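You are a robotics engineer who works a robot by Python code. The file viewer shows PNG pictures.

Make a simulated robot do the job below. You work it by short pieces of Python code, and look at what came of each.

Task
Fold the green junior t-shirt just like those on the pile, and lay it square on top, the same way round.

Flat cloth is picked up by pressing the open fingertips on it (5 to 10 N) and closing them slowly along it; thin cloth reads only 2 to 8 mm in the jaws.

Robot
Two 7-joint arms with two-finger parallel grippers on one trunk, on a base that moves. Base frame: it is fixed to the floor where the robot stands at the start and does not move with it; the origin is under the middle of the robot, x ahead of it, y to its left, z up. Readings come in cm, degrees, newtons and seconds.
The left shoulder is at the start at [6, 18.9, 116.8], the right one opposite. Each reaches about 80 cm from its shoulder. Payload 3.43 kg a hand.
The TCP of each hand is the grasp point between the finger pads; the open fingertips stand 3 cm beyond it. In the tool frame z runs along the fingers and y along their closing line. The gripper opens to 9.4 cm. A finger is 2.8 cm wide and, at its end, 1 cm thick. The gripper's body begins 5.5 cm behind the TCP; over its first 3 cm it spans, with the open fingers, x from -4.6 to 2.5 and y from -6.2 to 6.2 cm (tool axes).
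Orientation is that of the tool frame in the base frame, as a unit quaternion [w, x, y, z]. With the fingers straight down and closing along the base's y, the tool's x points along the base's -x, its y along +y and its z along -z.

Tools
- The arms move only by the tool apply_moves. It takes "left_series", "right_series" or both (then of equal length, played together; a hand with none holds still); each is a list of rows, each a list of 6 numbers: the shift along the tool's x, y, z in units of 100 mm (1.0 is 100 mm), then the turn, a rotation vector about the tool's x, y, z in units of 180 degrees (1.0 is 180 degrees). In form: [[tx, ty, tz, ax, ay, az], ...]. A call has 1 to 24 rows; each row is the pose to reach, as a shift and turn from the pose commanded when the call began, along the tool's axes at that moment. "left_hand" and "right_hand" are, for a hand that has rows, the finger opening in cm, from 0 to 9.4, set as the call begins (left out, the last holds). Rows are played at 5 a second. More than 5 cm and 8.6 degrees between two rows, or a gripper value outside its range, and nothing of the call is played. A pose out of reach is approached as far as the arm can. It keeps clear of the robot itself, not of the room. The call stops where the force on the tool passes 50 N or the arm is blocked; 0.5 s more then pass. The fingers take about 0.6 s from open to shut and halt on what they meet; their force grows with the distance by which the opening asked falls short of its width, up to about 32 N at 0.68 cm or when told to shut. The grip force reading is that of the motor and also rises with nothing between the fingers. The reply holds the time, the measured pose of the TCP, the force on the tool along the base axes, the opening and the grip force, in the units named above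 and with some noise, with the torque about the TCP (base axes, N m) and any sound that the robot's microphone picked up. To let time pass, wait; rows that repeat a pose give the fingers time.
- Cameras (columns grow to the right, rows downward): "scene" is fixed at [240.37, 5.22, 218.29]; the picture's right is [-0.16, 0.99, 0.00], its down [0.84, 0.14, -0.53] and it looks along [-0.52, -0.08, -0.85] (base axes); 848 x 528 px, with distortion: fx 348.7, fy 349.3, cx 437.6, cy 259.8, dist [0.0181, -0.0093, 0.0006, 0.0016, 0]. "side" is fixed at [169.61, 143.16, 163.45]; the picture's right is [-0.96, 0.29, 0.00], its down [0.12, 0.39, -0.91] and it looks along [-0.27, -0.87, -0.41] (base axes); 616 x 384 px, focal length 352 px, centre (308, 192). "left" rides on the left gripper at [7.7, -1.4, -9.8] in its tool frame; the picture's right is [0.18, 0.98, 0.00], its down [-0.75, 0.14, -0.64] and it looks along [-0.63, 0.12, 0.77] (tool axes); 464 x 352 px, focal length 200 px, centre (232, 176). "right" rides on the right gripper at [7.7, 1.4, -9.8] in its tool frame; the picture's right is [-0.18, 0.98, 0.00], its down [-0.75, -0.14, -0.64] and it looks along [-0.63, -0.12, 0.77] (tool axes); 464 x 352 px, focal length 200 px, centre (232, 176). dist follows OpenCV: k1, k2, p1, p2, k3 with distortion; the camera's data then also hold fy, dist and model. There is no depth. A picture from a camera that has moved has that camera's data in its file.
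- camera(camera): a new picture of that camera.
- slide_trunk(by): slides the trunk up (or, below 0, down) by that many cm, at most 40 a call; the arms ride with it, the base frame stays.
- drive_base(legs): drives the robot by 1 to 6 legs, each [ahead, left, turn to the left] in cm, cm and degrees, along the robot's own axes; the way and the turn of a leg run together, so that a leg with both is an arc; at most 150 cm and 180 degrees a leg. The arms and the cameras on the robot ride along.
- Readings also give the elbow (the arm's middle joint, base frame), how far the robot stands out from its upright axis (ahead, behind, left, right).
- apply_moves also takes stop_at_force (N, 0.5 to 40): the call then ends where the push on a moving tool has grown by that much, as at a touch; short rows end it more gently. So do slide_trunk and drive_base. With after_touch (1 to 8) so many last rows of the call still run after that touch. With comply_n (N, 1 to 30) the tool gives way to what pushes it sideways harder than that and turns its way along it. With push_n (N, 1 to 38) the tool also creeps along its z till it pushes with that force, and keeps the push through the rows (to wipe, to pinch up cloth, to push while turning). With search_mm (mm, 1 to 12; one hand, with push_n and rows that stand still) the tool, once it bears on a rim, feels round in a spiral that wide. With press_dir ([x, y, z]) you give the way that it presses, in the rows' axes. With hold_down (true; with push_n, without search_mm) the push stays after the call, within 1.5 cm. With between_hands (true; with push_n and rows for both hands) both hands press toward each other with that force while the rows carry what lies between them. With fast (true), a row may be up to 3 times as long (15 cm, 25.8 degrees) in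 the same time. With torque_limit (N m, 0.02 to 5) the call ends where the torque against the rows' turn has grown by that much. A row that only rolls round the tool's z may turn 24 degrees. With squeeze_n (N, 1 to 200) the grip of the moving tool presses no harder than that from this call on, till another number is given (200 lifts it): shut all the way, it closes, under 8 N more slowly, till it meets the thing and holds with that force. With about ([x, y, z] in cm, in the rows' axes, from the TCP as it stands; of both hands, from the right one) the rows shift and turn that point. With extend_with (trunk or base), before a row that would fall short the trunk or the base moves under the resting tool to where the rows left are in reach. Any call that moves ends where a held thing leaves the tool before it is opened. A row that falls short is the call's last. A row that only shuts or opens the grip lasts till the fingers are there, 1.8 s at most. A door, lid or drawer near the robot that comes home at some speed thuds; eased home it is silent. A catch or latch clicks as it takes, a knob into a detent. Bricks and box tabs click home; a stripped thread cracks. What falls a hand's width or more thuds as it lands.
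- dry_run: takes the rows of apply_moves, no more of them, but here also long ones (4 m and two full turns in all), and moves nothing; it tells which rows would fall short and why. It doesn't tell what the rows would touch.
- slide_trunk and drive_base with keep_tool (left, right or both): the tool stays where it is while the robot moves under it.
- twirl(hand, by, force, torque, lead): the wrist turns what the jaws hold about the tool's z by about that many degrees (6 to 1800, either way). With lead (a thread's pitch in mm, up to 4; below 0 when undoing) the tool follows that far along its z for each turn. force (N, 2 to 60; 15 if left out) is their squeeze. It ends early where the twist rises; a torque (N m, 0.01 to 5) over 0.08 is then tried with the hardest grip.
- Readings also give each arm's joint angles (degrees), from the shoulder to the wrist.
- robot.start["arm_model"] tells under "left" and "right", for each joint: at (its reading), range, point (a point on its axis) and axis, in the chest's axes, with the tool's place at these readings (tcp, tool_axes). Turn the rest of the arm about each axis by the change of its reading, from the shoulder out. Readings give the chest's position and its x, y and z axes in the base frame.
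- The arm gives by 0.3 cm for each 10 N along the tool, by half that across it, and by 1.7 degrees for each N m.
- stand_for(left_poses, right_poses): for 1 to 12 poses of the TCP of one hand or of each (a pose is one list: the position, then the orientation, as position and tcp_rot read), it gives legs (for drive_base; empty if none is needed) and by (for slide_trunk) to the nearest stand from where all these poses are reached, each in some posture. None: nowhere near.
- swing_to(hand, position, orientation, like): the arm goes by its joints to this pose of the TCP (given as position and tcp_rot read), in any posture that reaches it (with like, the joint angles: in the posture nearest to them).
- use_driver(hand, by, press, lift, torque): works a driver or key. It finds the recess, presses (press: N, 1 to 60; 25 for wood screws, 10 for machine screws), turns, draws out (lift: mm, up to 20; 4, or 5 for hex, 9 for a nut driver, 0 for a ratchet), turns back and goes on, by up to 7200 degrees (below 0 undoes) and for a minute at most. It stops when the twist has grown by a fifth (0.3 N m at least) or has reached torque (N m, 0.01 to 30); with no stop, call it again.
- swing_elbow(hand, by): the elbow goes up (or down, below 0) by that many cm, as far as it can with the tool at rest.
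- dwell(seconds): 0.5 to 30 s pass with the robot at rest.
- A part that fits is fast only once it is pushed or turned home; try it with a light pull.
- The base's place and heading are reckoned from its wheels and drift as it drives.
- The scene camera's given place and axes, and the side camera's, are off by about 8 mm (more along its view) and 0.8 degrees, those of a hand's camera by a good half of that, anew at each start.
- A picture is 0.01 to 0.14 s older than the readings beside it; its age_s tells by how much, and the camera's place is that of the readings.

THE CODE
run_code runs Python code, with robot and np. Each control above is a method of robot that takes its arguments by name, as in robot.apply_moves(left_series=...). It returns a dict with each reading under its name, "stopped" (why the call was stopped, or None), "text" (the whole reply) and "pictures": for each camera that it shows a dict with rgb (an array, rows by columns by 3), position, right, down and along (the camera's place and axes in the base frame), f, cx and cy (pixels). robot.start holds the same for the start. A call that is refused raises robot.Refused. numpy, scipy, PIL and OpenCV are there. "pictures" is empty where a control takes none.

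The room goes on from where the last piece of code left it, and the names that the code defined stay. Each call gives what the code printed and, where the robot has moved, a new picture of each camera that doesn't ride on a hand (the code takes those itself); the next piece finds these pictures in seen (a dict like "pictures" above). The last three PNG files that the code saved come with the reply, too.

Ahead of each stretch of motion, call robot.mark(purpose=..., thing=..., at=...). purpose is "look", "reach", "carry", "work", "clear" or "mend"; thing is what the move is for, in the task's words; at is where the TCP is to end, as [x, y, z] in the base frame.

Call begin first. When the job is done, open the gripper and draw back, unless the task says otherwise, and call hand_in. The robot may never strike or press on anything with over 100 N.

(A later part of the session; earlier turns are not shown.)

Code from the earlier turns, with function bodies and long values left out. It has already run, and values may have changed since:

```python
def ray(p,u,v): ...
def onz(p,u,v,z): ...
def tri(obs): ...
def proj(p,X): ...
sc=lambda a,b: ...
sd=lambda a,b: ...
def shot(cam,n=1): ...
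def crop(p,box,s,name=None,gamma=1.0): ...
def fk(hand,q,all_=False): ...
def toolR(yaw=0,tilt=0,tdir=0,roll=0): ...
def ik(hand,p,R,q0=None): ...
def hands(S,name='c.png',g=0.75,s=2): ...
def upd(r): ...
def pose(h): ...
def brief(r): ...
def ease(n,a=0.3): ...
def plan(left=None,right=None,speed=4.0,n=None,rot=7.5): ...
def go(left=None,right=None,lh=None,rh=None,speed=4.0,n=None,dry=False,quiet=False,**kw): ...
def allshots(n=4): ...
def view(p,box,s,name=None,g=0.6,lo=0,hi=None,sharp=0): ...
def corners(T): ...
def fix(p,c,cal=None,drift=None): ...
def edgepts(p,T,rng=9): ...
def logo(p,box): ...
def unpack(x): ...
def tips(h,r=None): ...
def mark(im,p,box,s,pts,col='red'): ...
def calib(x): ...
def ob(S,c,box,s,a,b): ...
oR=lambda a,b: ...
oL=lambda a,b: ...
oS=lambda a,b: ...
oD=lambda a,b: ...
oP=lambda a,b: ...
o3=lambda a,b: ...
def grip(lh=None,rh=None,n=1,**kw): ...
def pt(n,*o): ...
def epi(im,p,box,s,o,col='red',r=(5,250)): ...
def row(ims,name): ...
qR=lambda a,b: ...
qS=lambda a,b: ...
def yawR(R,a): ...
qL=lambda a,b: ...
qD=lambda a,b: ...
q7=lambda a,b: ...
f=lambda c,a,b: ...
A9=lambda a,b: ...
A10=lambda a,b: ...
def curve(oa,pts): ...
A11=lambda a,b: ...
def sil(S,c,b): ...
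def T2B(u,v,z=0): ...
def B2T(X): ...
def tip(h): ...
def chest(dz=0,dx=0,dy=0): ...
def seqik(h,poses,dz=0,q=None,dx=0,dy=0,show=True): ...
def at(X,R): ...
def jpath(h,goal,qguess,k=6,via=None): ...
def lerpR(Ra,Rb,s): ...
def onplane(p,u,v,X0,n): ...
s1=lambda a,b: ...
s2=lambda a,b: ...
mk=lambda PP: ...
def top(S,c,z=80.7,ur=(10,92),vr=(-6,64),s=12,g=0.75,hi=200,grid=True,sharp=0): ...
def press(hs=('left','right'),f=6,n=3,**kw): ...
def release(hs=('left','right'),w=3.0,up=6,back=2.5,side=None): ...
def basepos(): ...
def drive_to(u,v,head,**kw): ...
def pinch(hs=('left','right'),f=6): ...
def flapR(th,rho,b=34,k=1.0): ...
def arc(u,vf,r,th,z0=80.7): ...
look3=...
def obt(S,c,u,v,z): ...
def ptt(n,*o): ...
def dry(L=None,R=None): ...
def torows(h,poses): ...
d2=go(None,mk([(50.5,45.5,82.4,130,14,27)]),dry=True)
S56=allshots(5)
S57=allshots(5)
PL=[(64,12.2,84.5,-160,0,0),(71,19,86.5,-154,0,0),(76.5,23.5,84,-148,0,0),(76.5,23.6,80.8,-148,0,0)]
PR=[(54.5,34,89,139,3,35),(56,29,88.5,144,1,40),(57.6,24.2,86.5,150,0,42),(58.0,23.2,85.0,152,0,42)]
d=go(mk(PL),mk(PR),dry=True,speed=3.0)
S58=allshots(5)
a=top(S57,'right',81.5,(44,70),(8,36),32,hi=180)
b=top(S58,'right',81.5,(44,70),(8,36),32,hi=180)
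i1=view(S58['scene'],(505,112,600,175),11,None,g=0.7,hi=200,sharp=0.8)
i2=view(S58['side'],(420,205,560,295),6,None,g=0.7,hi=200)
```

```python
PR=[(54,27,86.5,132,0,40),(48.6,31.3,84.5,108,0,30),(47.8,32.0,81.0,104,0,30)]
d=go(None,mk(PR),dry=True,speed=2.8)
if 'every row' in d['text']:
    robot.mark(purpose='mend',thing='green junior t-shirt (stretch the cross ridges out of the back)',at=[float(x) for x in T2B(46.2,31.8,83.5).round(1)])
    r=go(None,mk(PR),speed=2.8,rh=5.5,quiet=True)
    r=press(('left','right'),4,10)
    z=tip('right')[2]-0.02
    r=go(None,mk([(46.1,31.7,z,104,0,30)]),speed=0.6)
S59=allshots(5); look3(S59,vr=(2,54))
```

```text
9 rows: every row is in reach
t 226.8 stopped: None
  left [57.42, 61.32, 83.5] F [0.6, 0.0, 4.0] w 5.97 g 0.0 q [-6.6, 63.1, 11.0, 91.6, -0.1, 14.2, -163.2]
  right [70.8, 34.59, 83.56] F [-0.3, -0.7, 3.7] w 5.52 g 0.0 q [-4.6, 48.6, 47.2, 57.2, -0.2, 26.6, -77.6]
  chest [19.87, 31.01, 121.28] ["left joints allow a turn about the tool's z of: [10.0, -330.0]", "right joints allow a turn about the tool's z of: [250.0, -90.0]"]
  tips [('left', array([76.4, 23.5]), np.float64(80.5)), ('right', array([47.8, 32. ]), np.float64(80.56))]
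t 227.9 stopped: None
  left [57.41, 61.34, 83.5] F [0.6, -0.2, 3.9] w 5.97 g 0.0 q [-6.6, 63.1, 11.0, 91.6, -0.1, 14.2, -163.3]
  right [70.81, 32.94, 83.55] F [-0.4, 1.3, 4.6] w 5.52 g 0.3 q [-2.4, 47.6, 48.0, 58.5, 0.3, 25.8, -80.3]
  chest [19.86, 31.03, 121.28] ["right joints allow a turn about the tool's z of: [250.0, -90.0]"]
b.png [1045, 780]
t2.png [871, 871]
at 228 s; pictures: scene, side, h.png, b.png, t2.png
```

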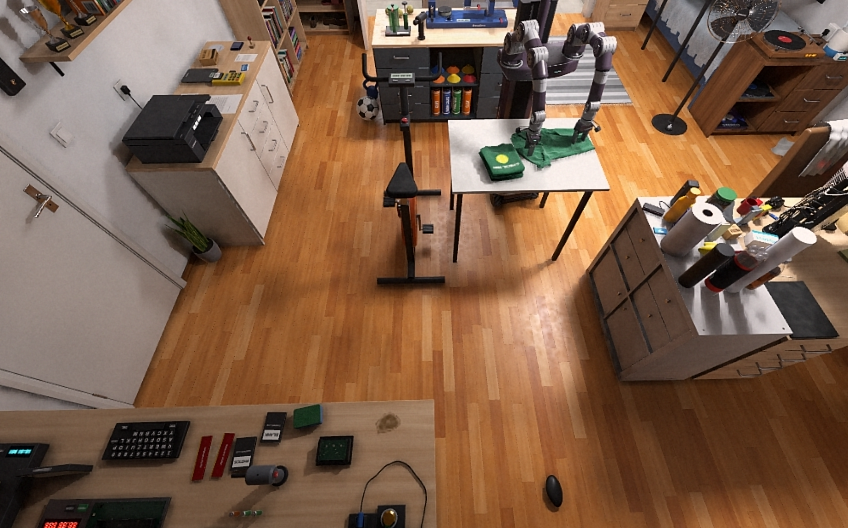

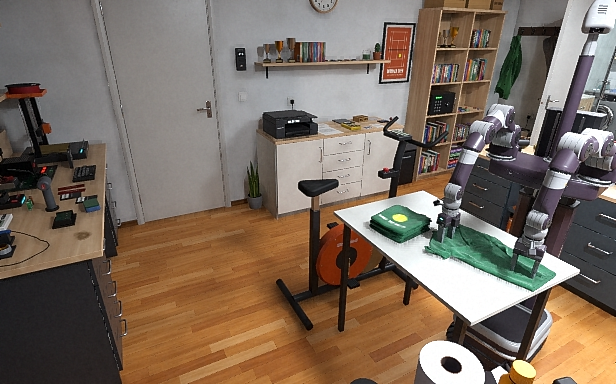

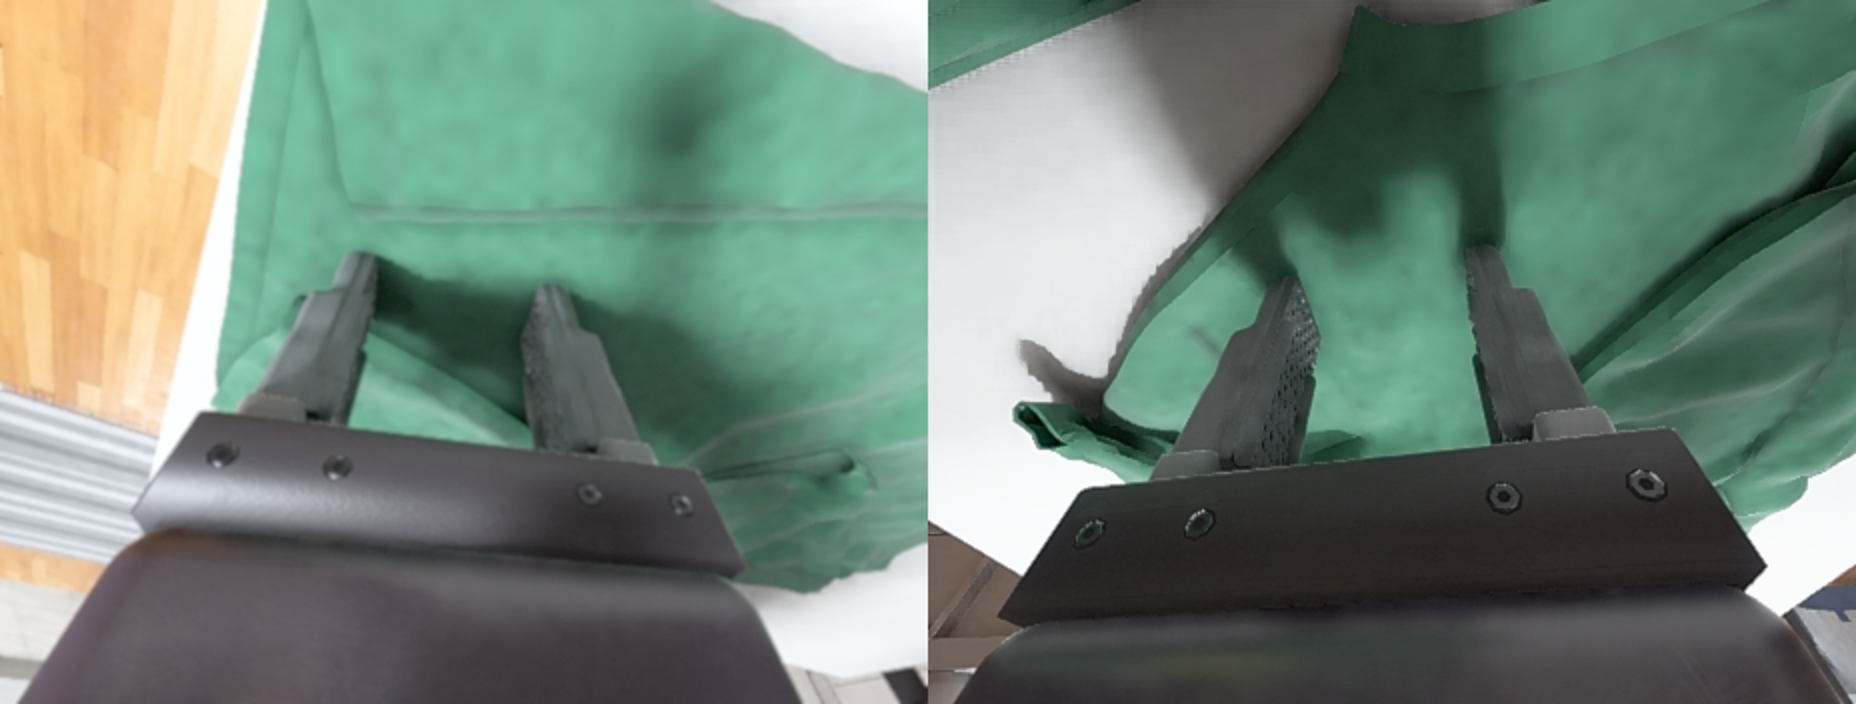

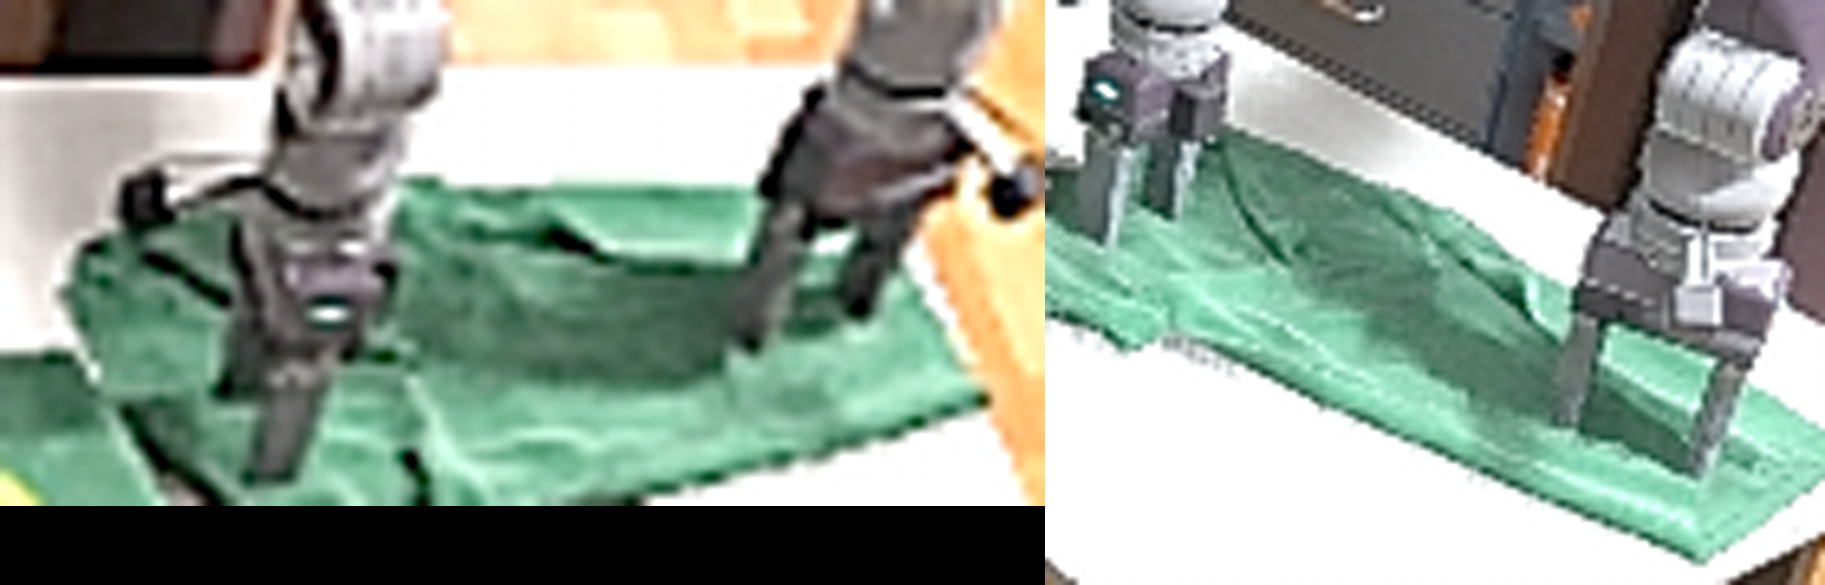

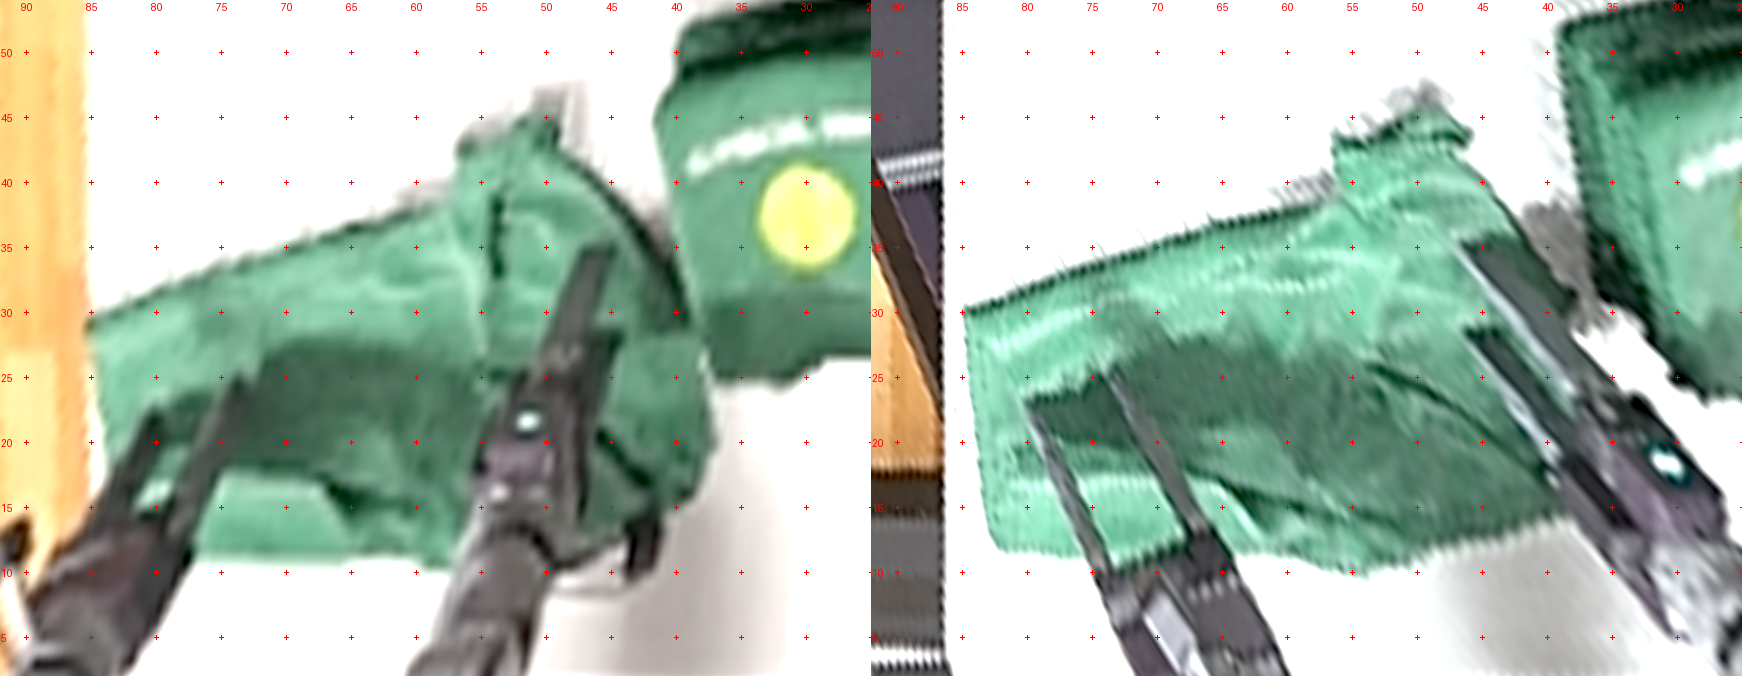

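```python
PR=[(46.6,31.2,83.6,101,0,30),(50.0,27.5,85.6,88,0,30),(52.0,24.8,84.4,80,0,30)]
d=go(None,mk(PR),dry=True,speed=2.6)
if 'every row' in d['text']:
    robot.mark(purpose='mend',thing='green junior t-shirt (reach for the near sleeve)',at=[float(x) for x in mk(PR)[-1][0].round(1)])
    r=go(None,mk(PR),speed=2.6,rh=3.0)
S60=allshots(5)
view(S60['right'],(0,0,464,260),4,'h.png',g=0.6,hi=180,sharp=0.5)
a=top(S59,'right',81.5,(38,64),(8,36),32,hi=180); b=top(S60,'right',81.5,(38,64),(8,36),32,hi=180)
row([a,b],'t.png')
```

```text
6 rows: every row is in reach
t 229.6 stopped: None
  left [57.42, 61.34, 83.5] F [0.3, -0.3, 4.0] w 5.97 g 0.0 q [-6.6, 63.1, 11.0, 91.6, -0.1, 14.3, -163.3]
  right [62.95, 37.44, 87.24] F [-0.3, 0.0, 0.6] w 3.03 g 0.1 q [-13.8, 33.1, 54.2, 71.7, -0.6, 21.2, -43.9]
  chest [19.87, 31.04, 121.28] ["right joints allow a turn about the tool's z of: [210.0, -120.0]"]
t.png [832, 832]
at 230 s; pictures: scene, side, h.png, t.png
```

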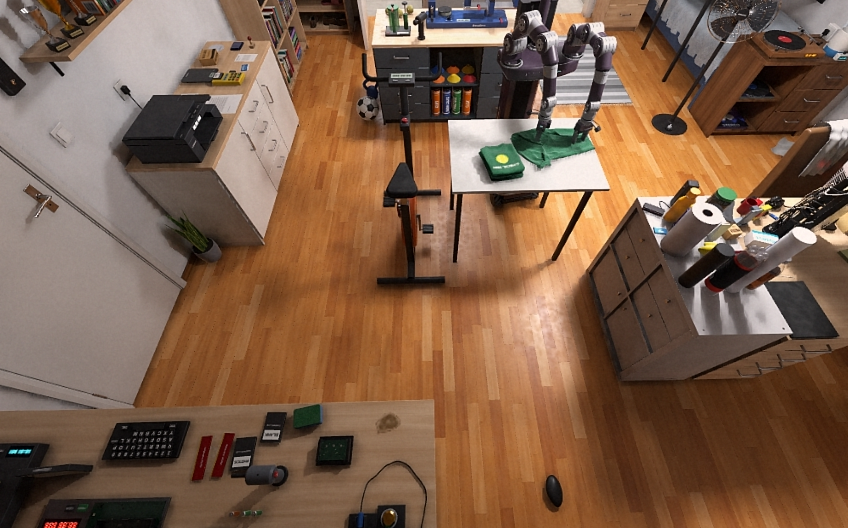

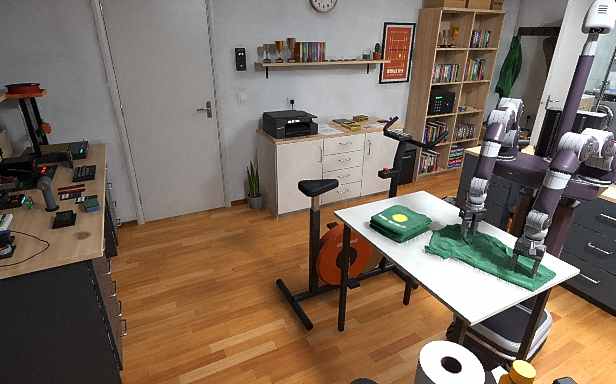

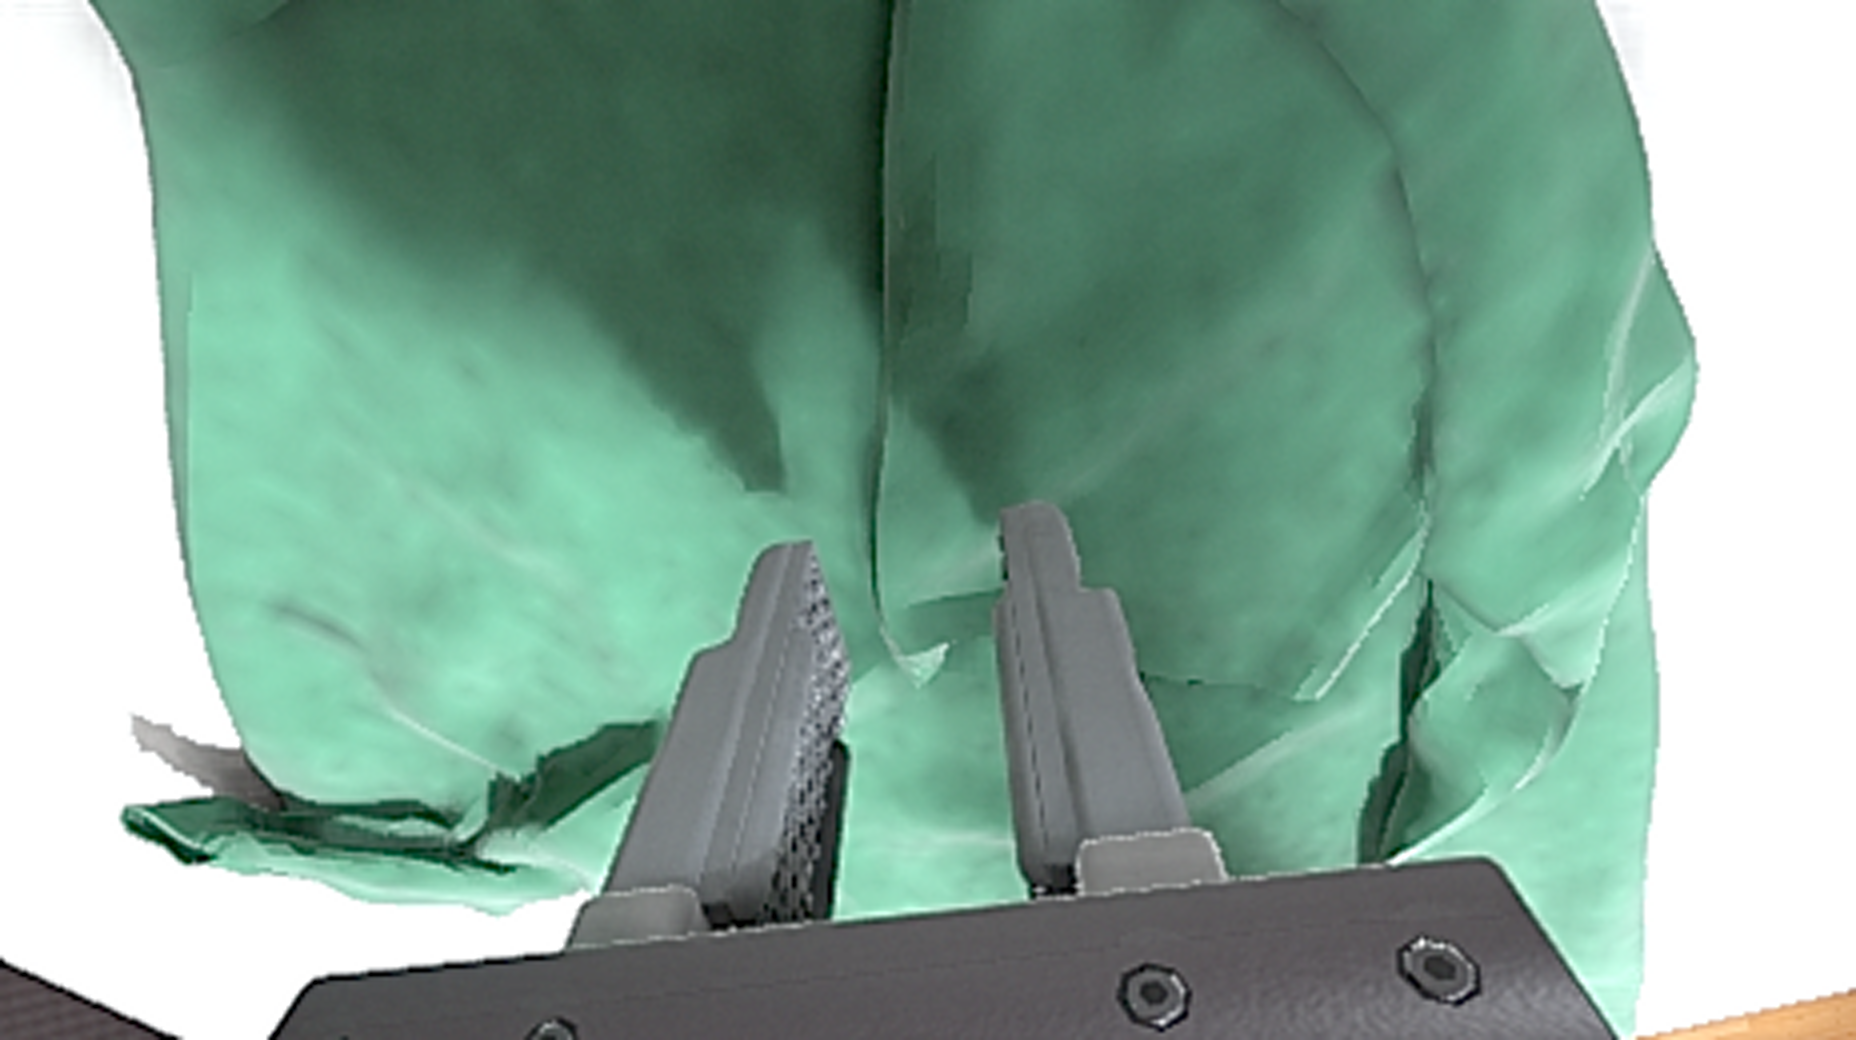

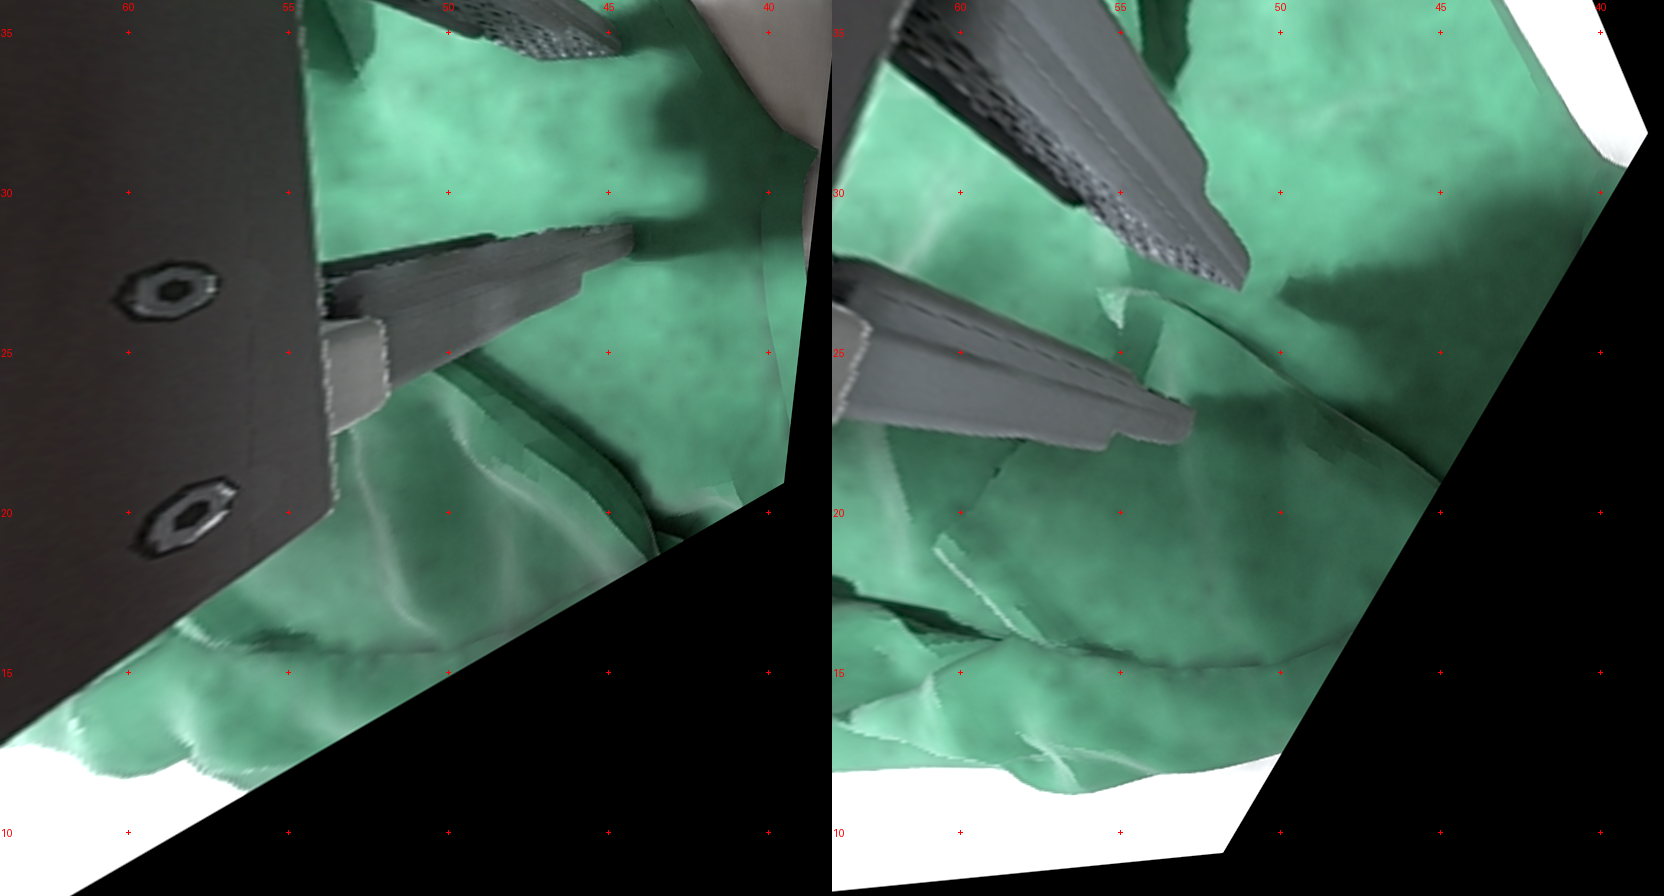

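```python
robot.mark(purpose='mend',thing='green junior t-shirt (pinch the near sleeve by its top edge)',at=[float(x) for x in T2B(51.8,24.8,84.1).round(1)])
r=go(None,mk([(51.8,24.8,81.1,78,0,30)]),speed=1.6,quiet=True)
r=grip(rh=0,n=1,squeeze_n=30)
if r['right_width']>0.1:
    r=go(None,mk([(51.2,25.6,83.5,76,0,30)]),speed=1.4)
S61=allshots(5)
view(S61['right'],(0,0,464,260),4,'h.png',g=0.6,hi=180,sharp=0.5)
i1=view(S61['scene'],(505,112,600,175),11,None,g=0.7,hi=200,sharp=0.8); i2=view(S61['side'],(420,205,560,295),6,None,g=0.7,hi=200)
row([i1,i2],'b.png')
```

```text
t 231.3 stopped: None
  left [57.42, 61.33, 83.5] F [0.4, -0.2, 4.0] w 5.97 g 0.0 q [-6.6, 63.1, 11.0, 91.6, -0.1, 14.2, -163.3]
  right [63.09, 37.31, 84.15] F [-0.5, 0.0, 0.9] w 0.24 g 32.4 q [-13.5, 38.7, 54.6, 68.2, -0.2, 18.1, -42.7]
  chest [19.87, 31.04, 121.28] ["right joints allow a turn about the tool's z of: [210.0, -130.0]"]
t 232.4 stopped: None
  left [57.42, 61.33, 83.5] F [0.3, -0.3, 4.2] w 5.97 g 0.0 q [-6.6, 63.1, 11.0, 91.6, -0.1, 14.3, -163.3]
  right [63.82, 36.82, 86.46] F [0.0, -0.3, 0.2] w 0.24 g 32.5 q [-12.1, 35.1, 53.7, 70.4, 0.5, 20.8, -42.4]
  chest [19.88, 31.03, 121.28] ["right joints allow a turn about the tool's z of: [210.0, -130.0]"]
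b.png [1045, 840]
at 233 s; pictures: scene, side, h.png, b.png
```

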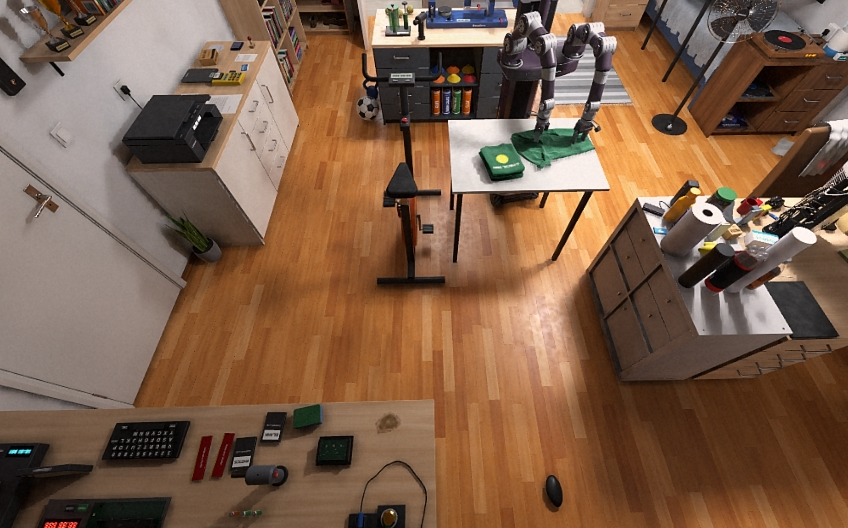

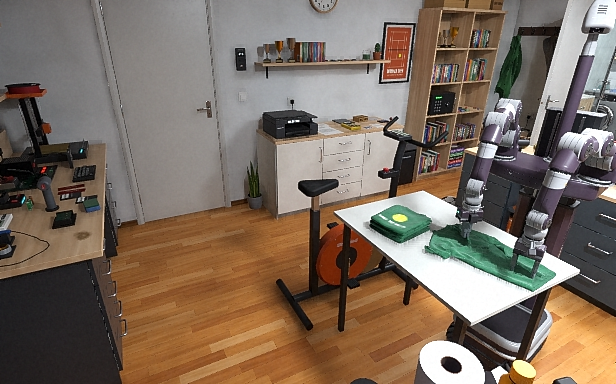

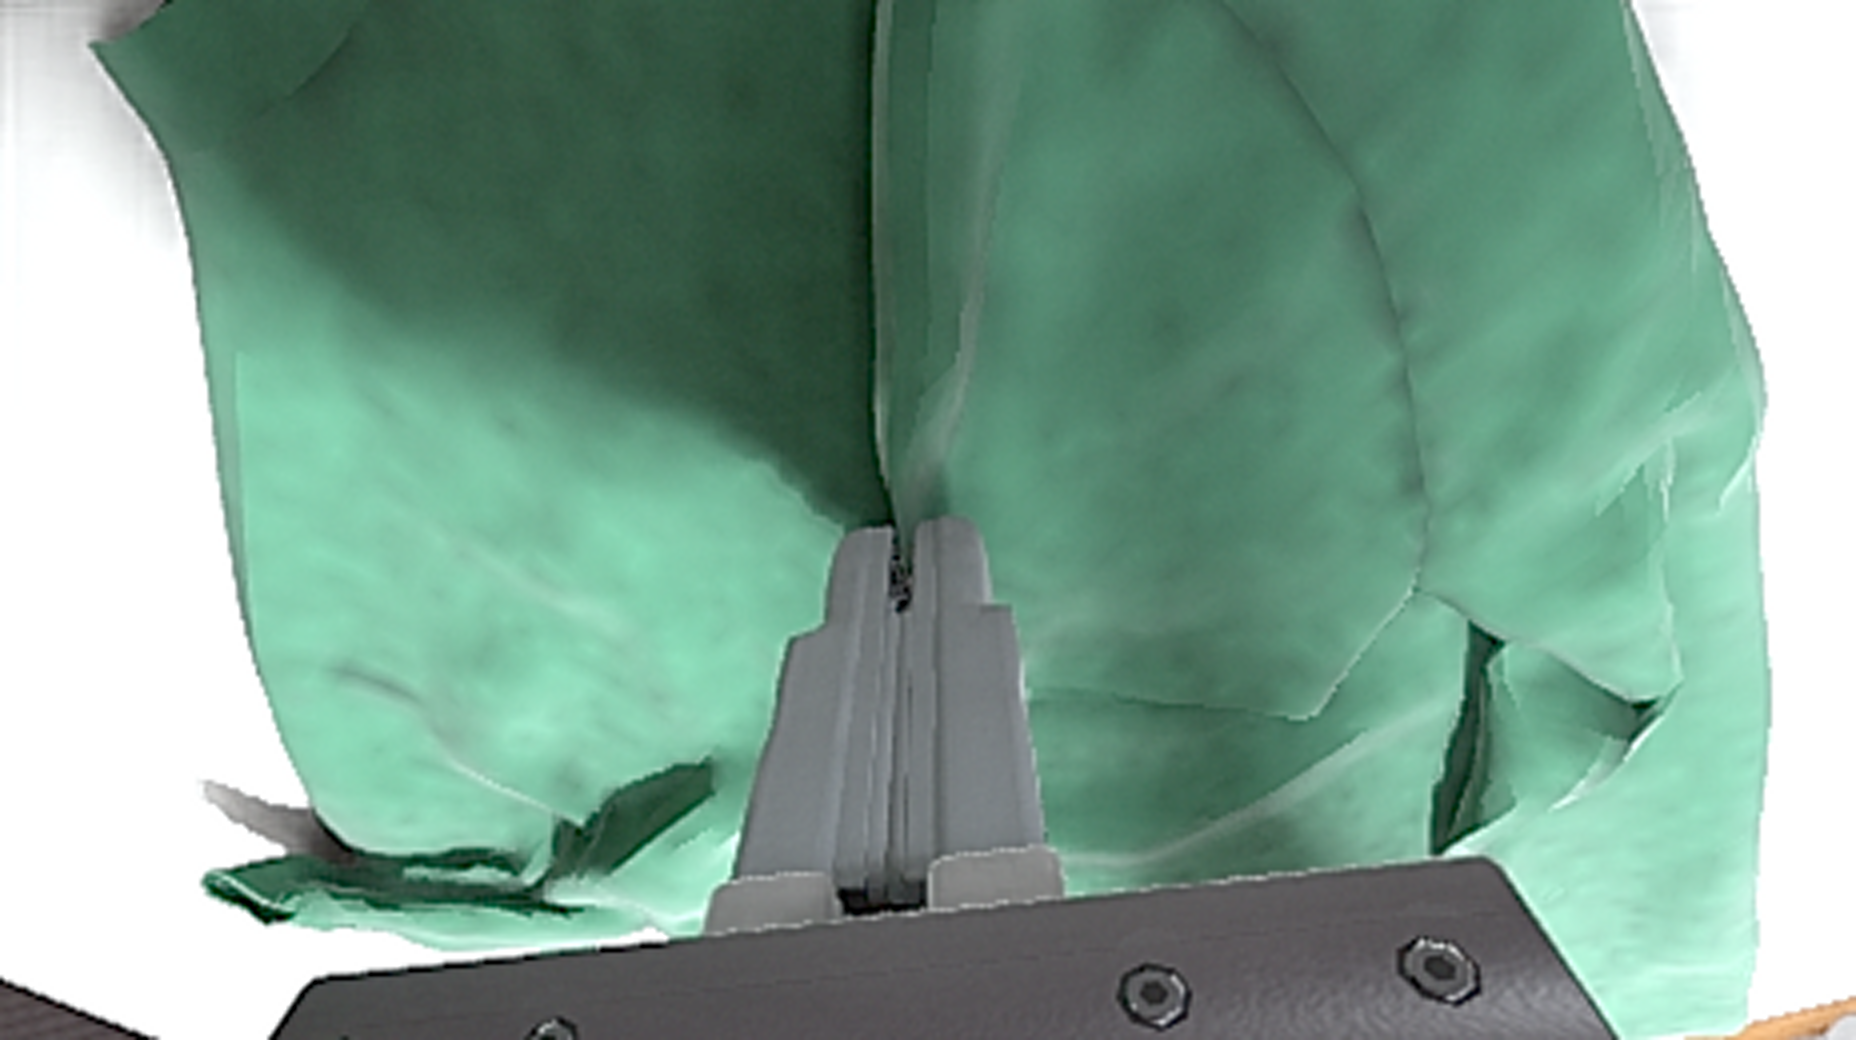

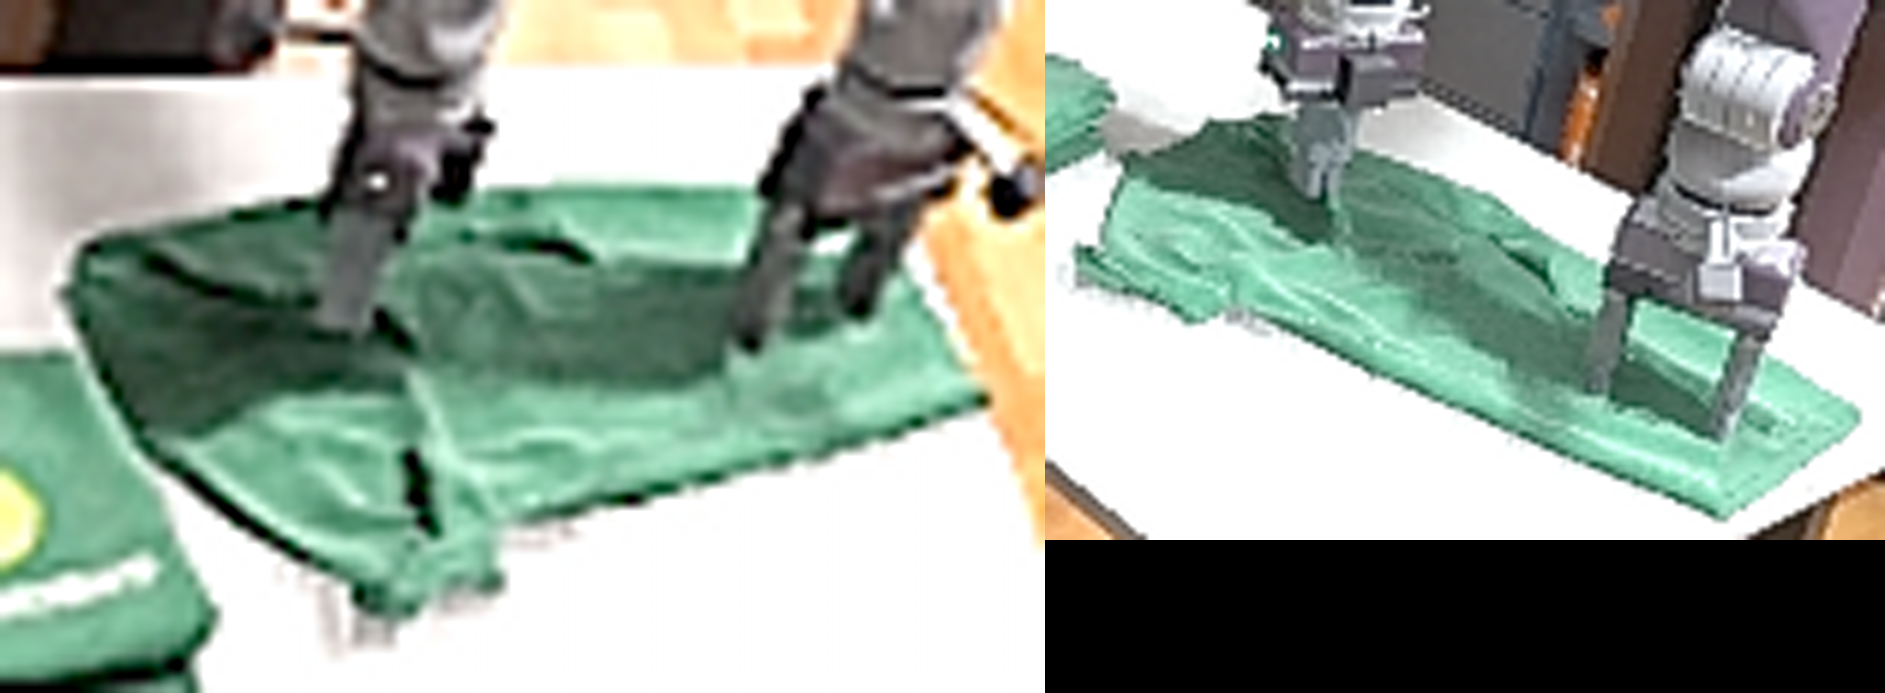

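```python
robot.mark(purpose='mend',thing='green junior t-shirt (draw the near flap back across)',at=[float(x) for x in T2B(48.7,28.2,85.2).round(1)])
r=go(None,mk([(49.9,27.1,83.4,68,0,30),(48.7,28.2,82.2,60,0,30)]),speed=1.2)
S62=allshots(5); look3(S62,vr=(2,54))
```

```text
t 233.7 stopped: None
  left [57.42, 61.33, 83.5] F [0.2, -0.2, 4.0] w 5.97 g 0.0 q [-6.6, 63.1, 11.0, 91.6, -0.1, 14.2, -163.2]
  right [67.04, 34.84, 85.17] F [-0.6, -0.4, 0.6] w 0.21 g 31.7 q [-7.3, 40.5, 51.1, 65.8, -0.1, 22.8, -31.4]
  chest [19.91, 31.03, 121.28] ["right joints allow a turn about the tool's z of: [200.0, -140.0]"]
b.png [1045, 780]
t2.png [871, 871]
at 234 s; pictures: scene, side, h.png, b.png, t2.png
```

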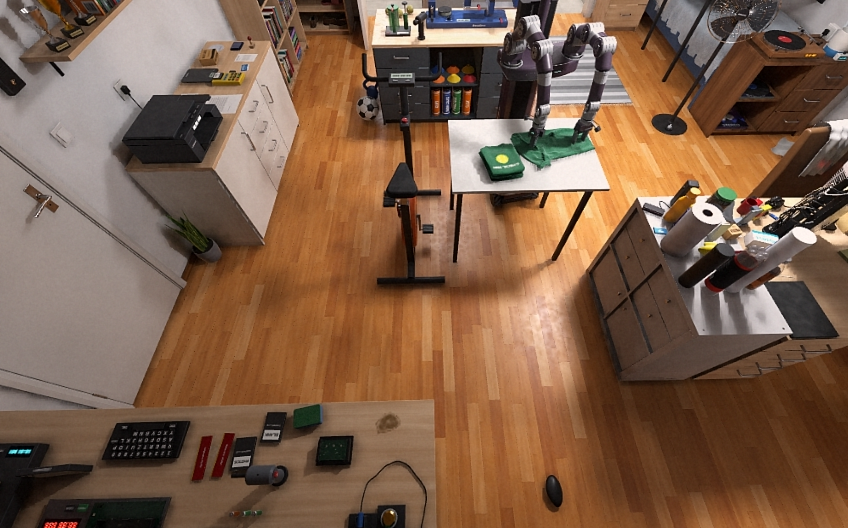

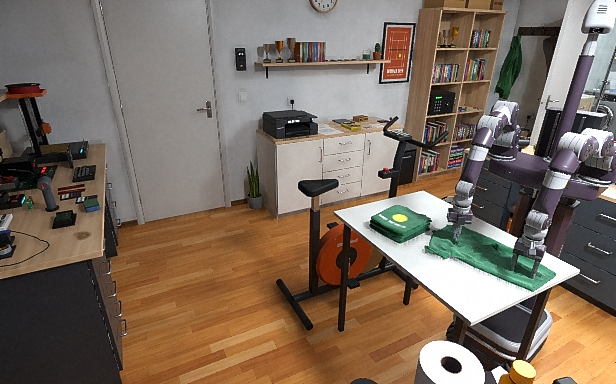

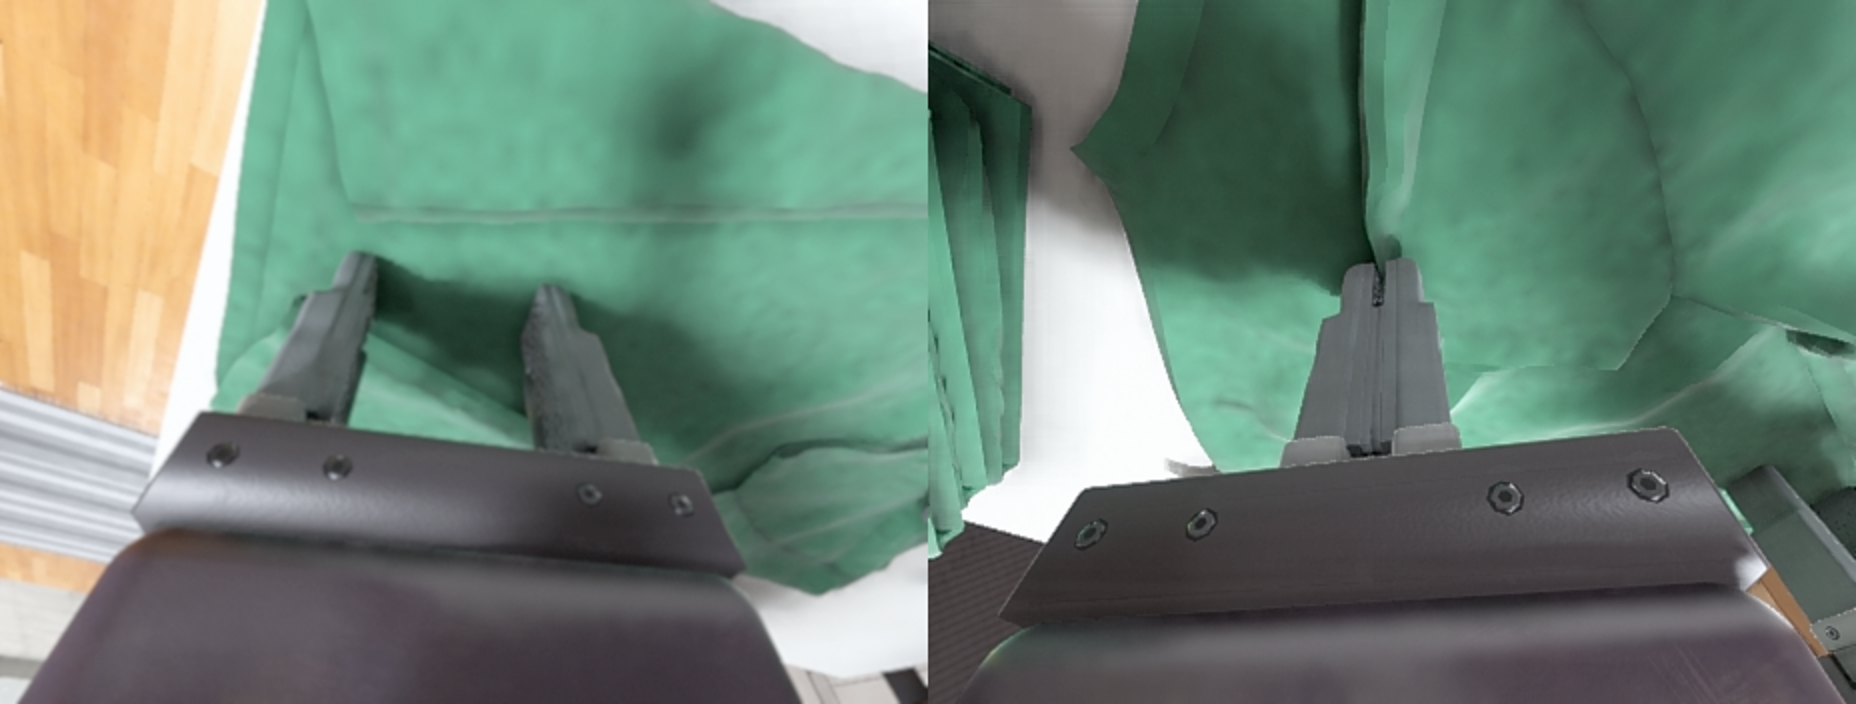

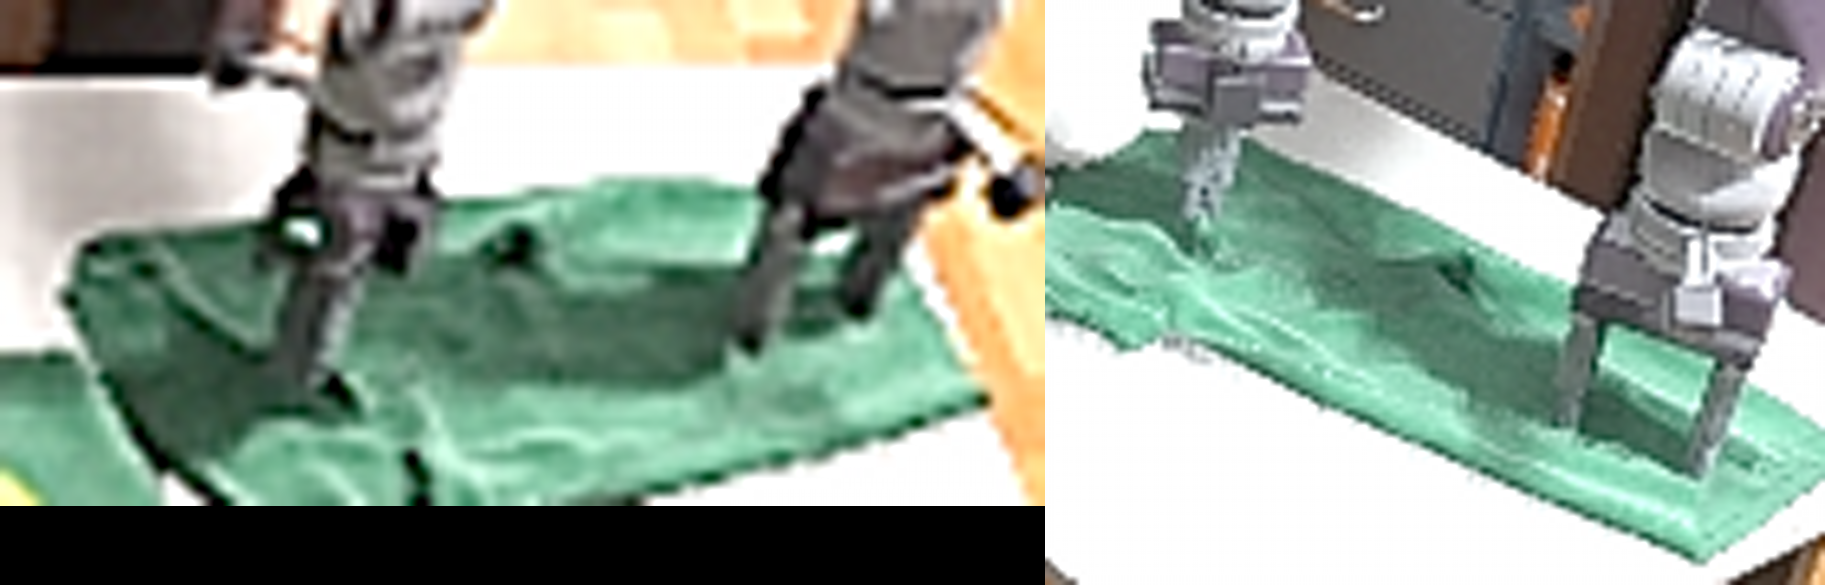

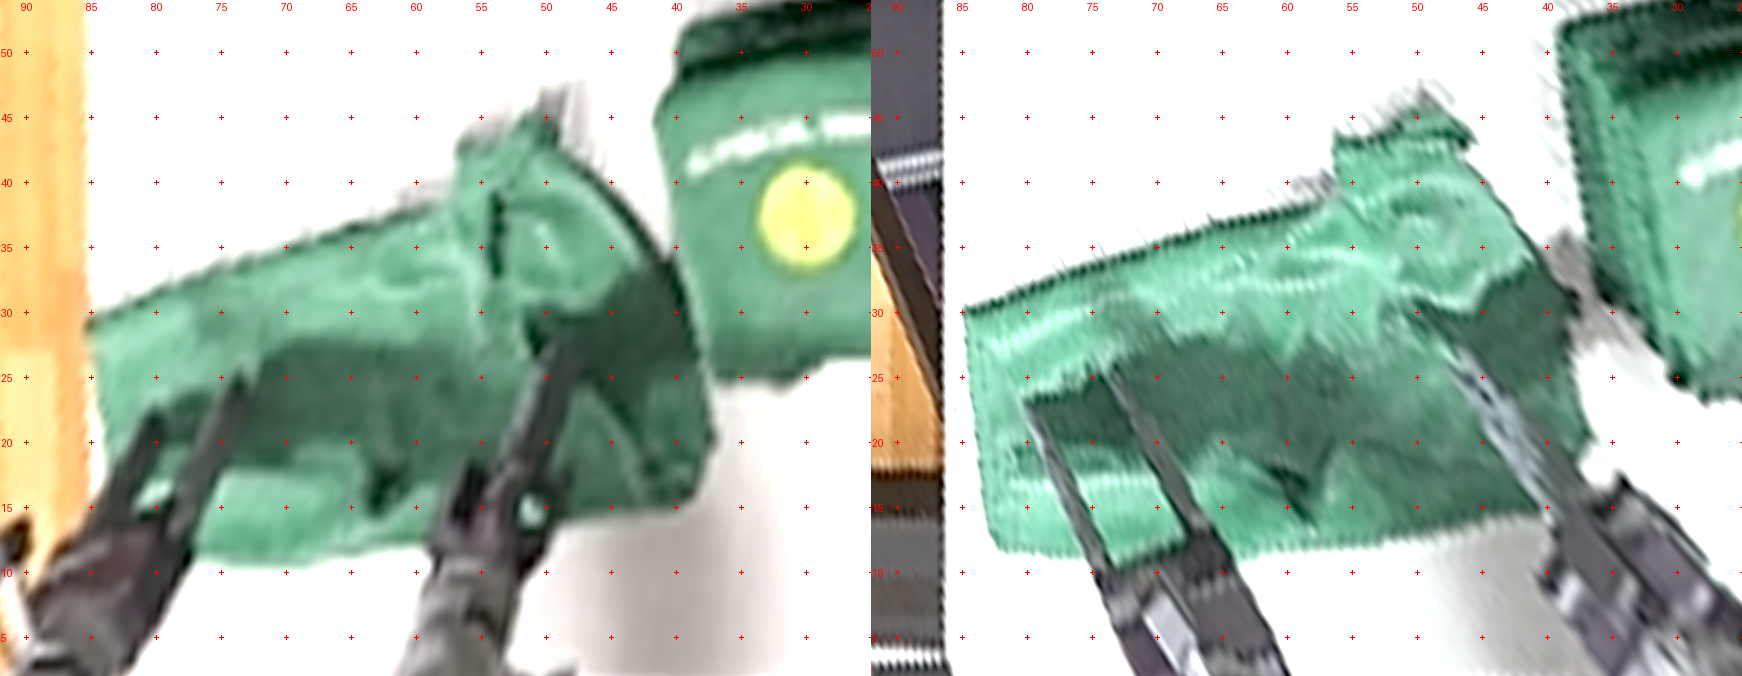

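```python
r=go(None,mk([(47.9,29.3,81.9,56,0,30),(47.4,29.8,81.3,54,0,30)]),speed=1.0)
S63=allshots(4)
a=top(S63,'scene',80.7,(25,92),(2,54),13); b=top(S63,'side',80.7,(25,92),(2,54),13); row([a,b],'t2.png')
hands(S63,'h.png',0.65)
```

```text
t 234.7 stopped: None
  left [57.42, 61.33, 83.5] F [0.2, -0.2, 4.1] w 5.97 g 0.3 q [-6.6, 63.1, 11.0, 91.6, -0.1, 14.2, -163.2]
  right [68.68, 33.82, 84.36] F [-0.5, 0.1, 0.8] w 0.21 g 32.1 q [-4.7, 43.3, 50.0, 63.4, 0.7, 22.8, -28.1]
  chest [19.9, 31.03, 121.28] ["right joints allow a turn about the tool's z of: [200.0, -140.0]"]
t2.png [871, 871]
at 235 s; pictures: scene, side, t2.png, h.png
```

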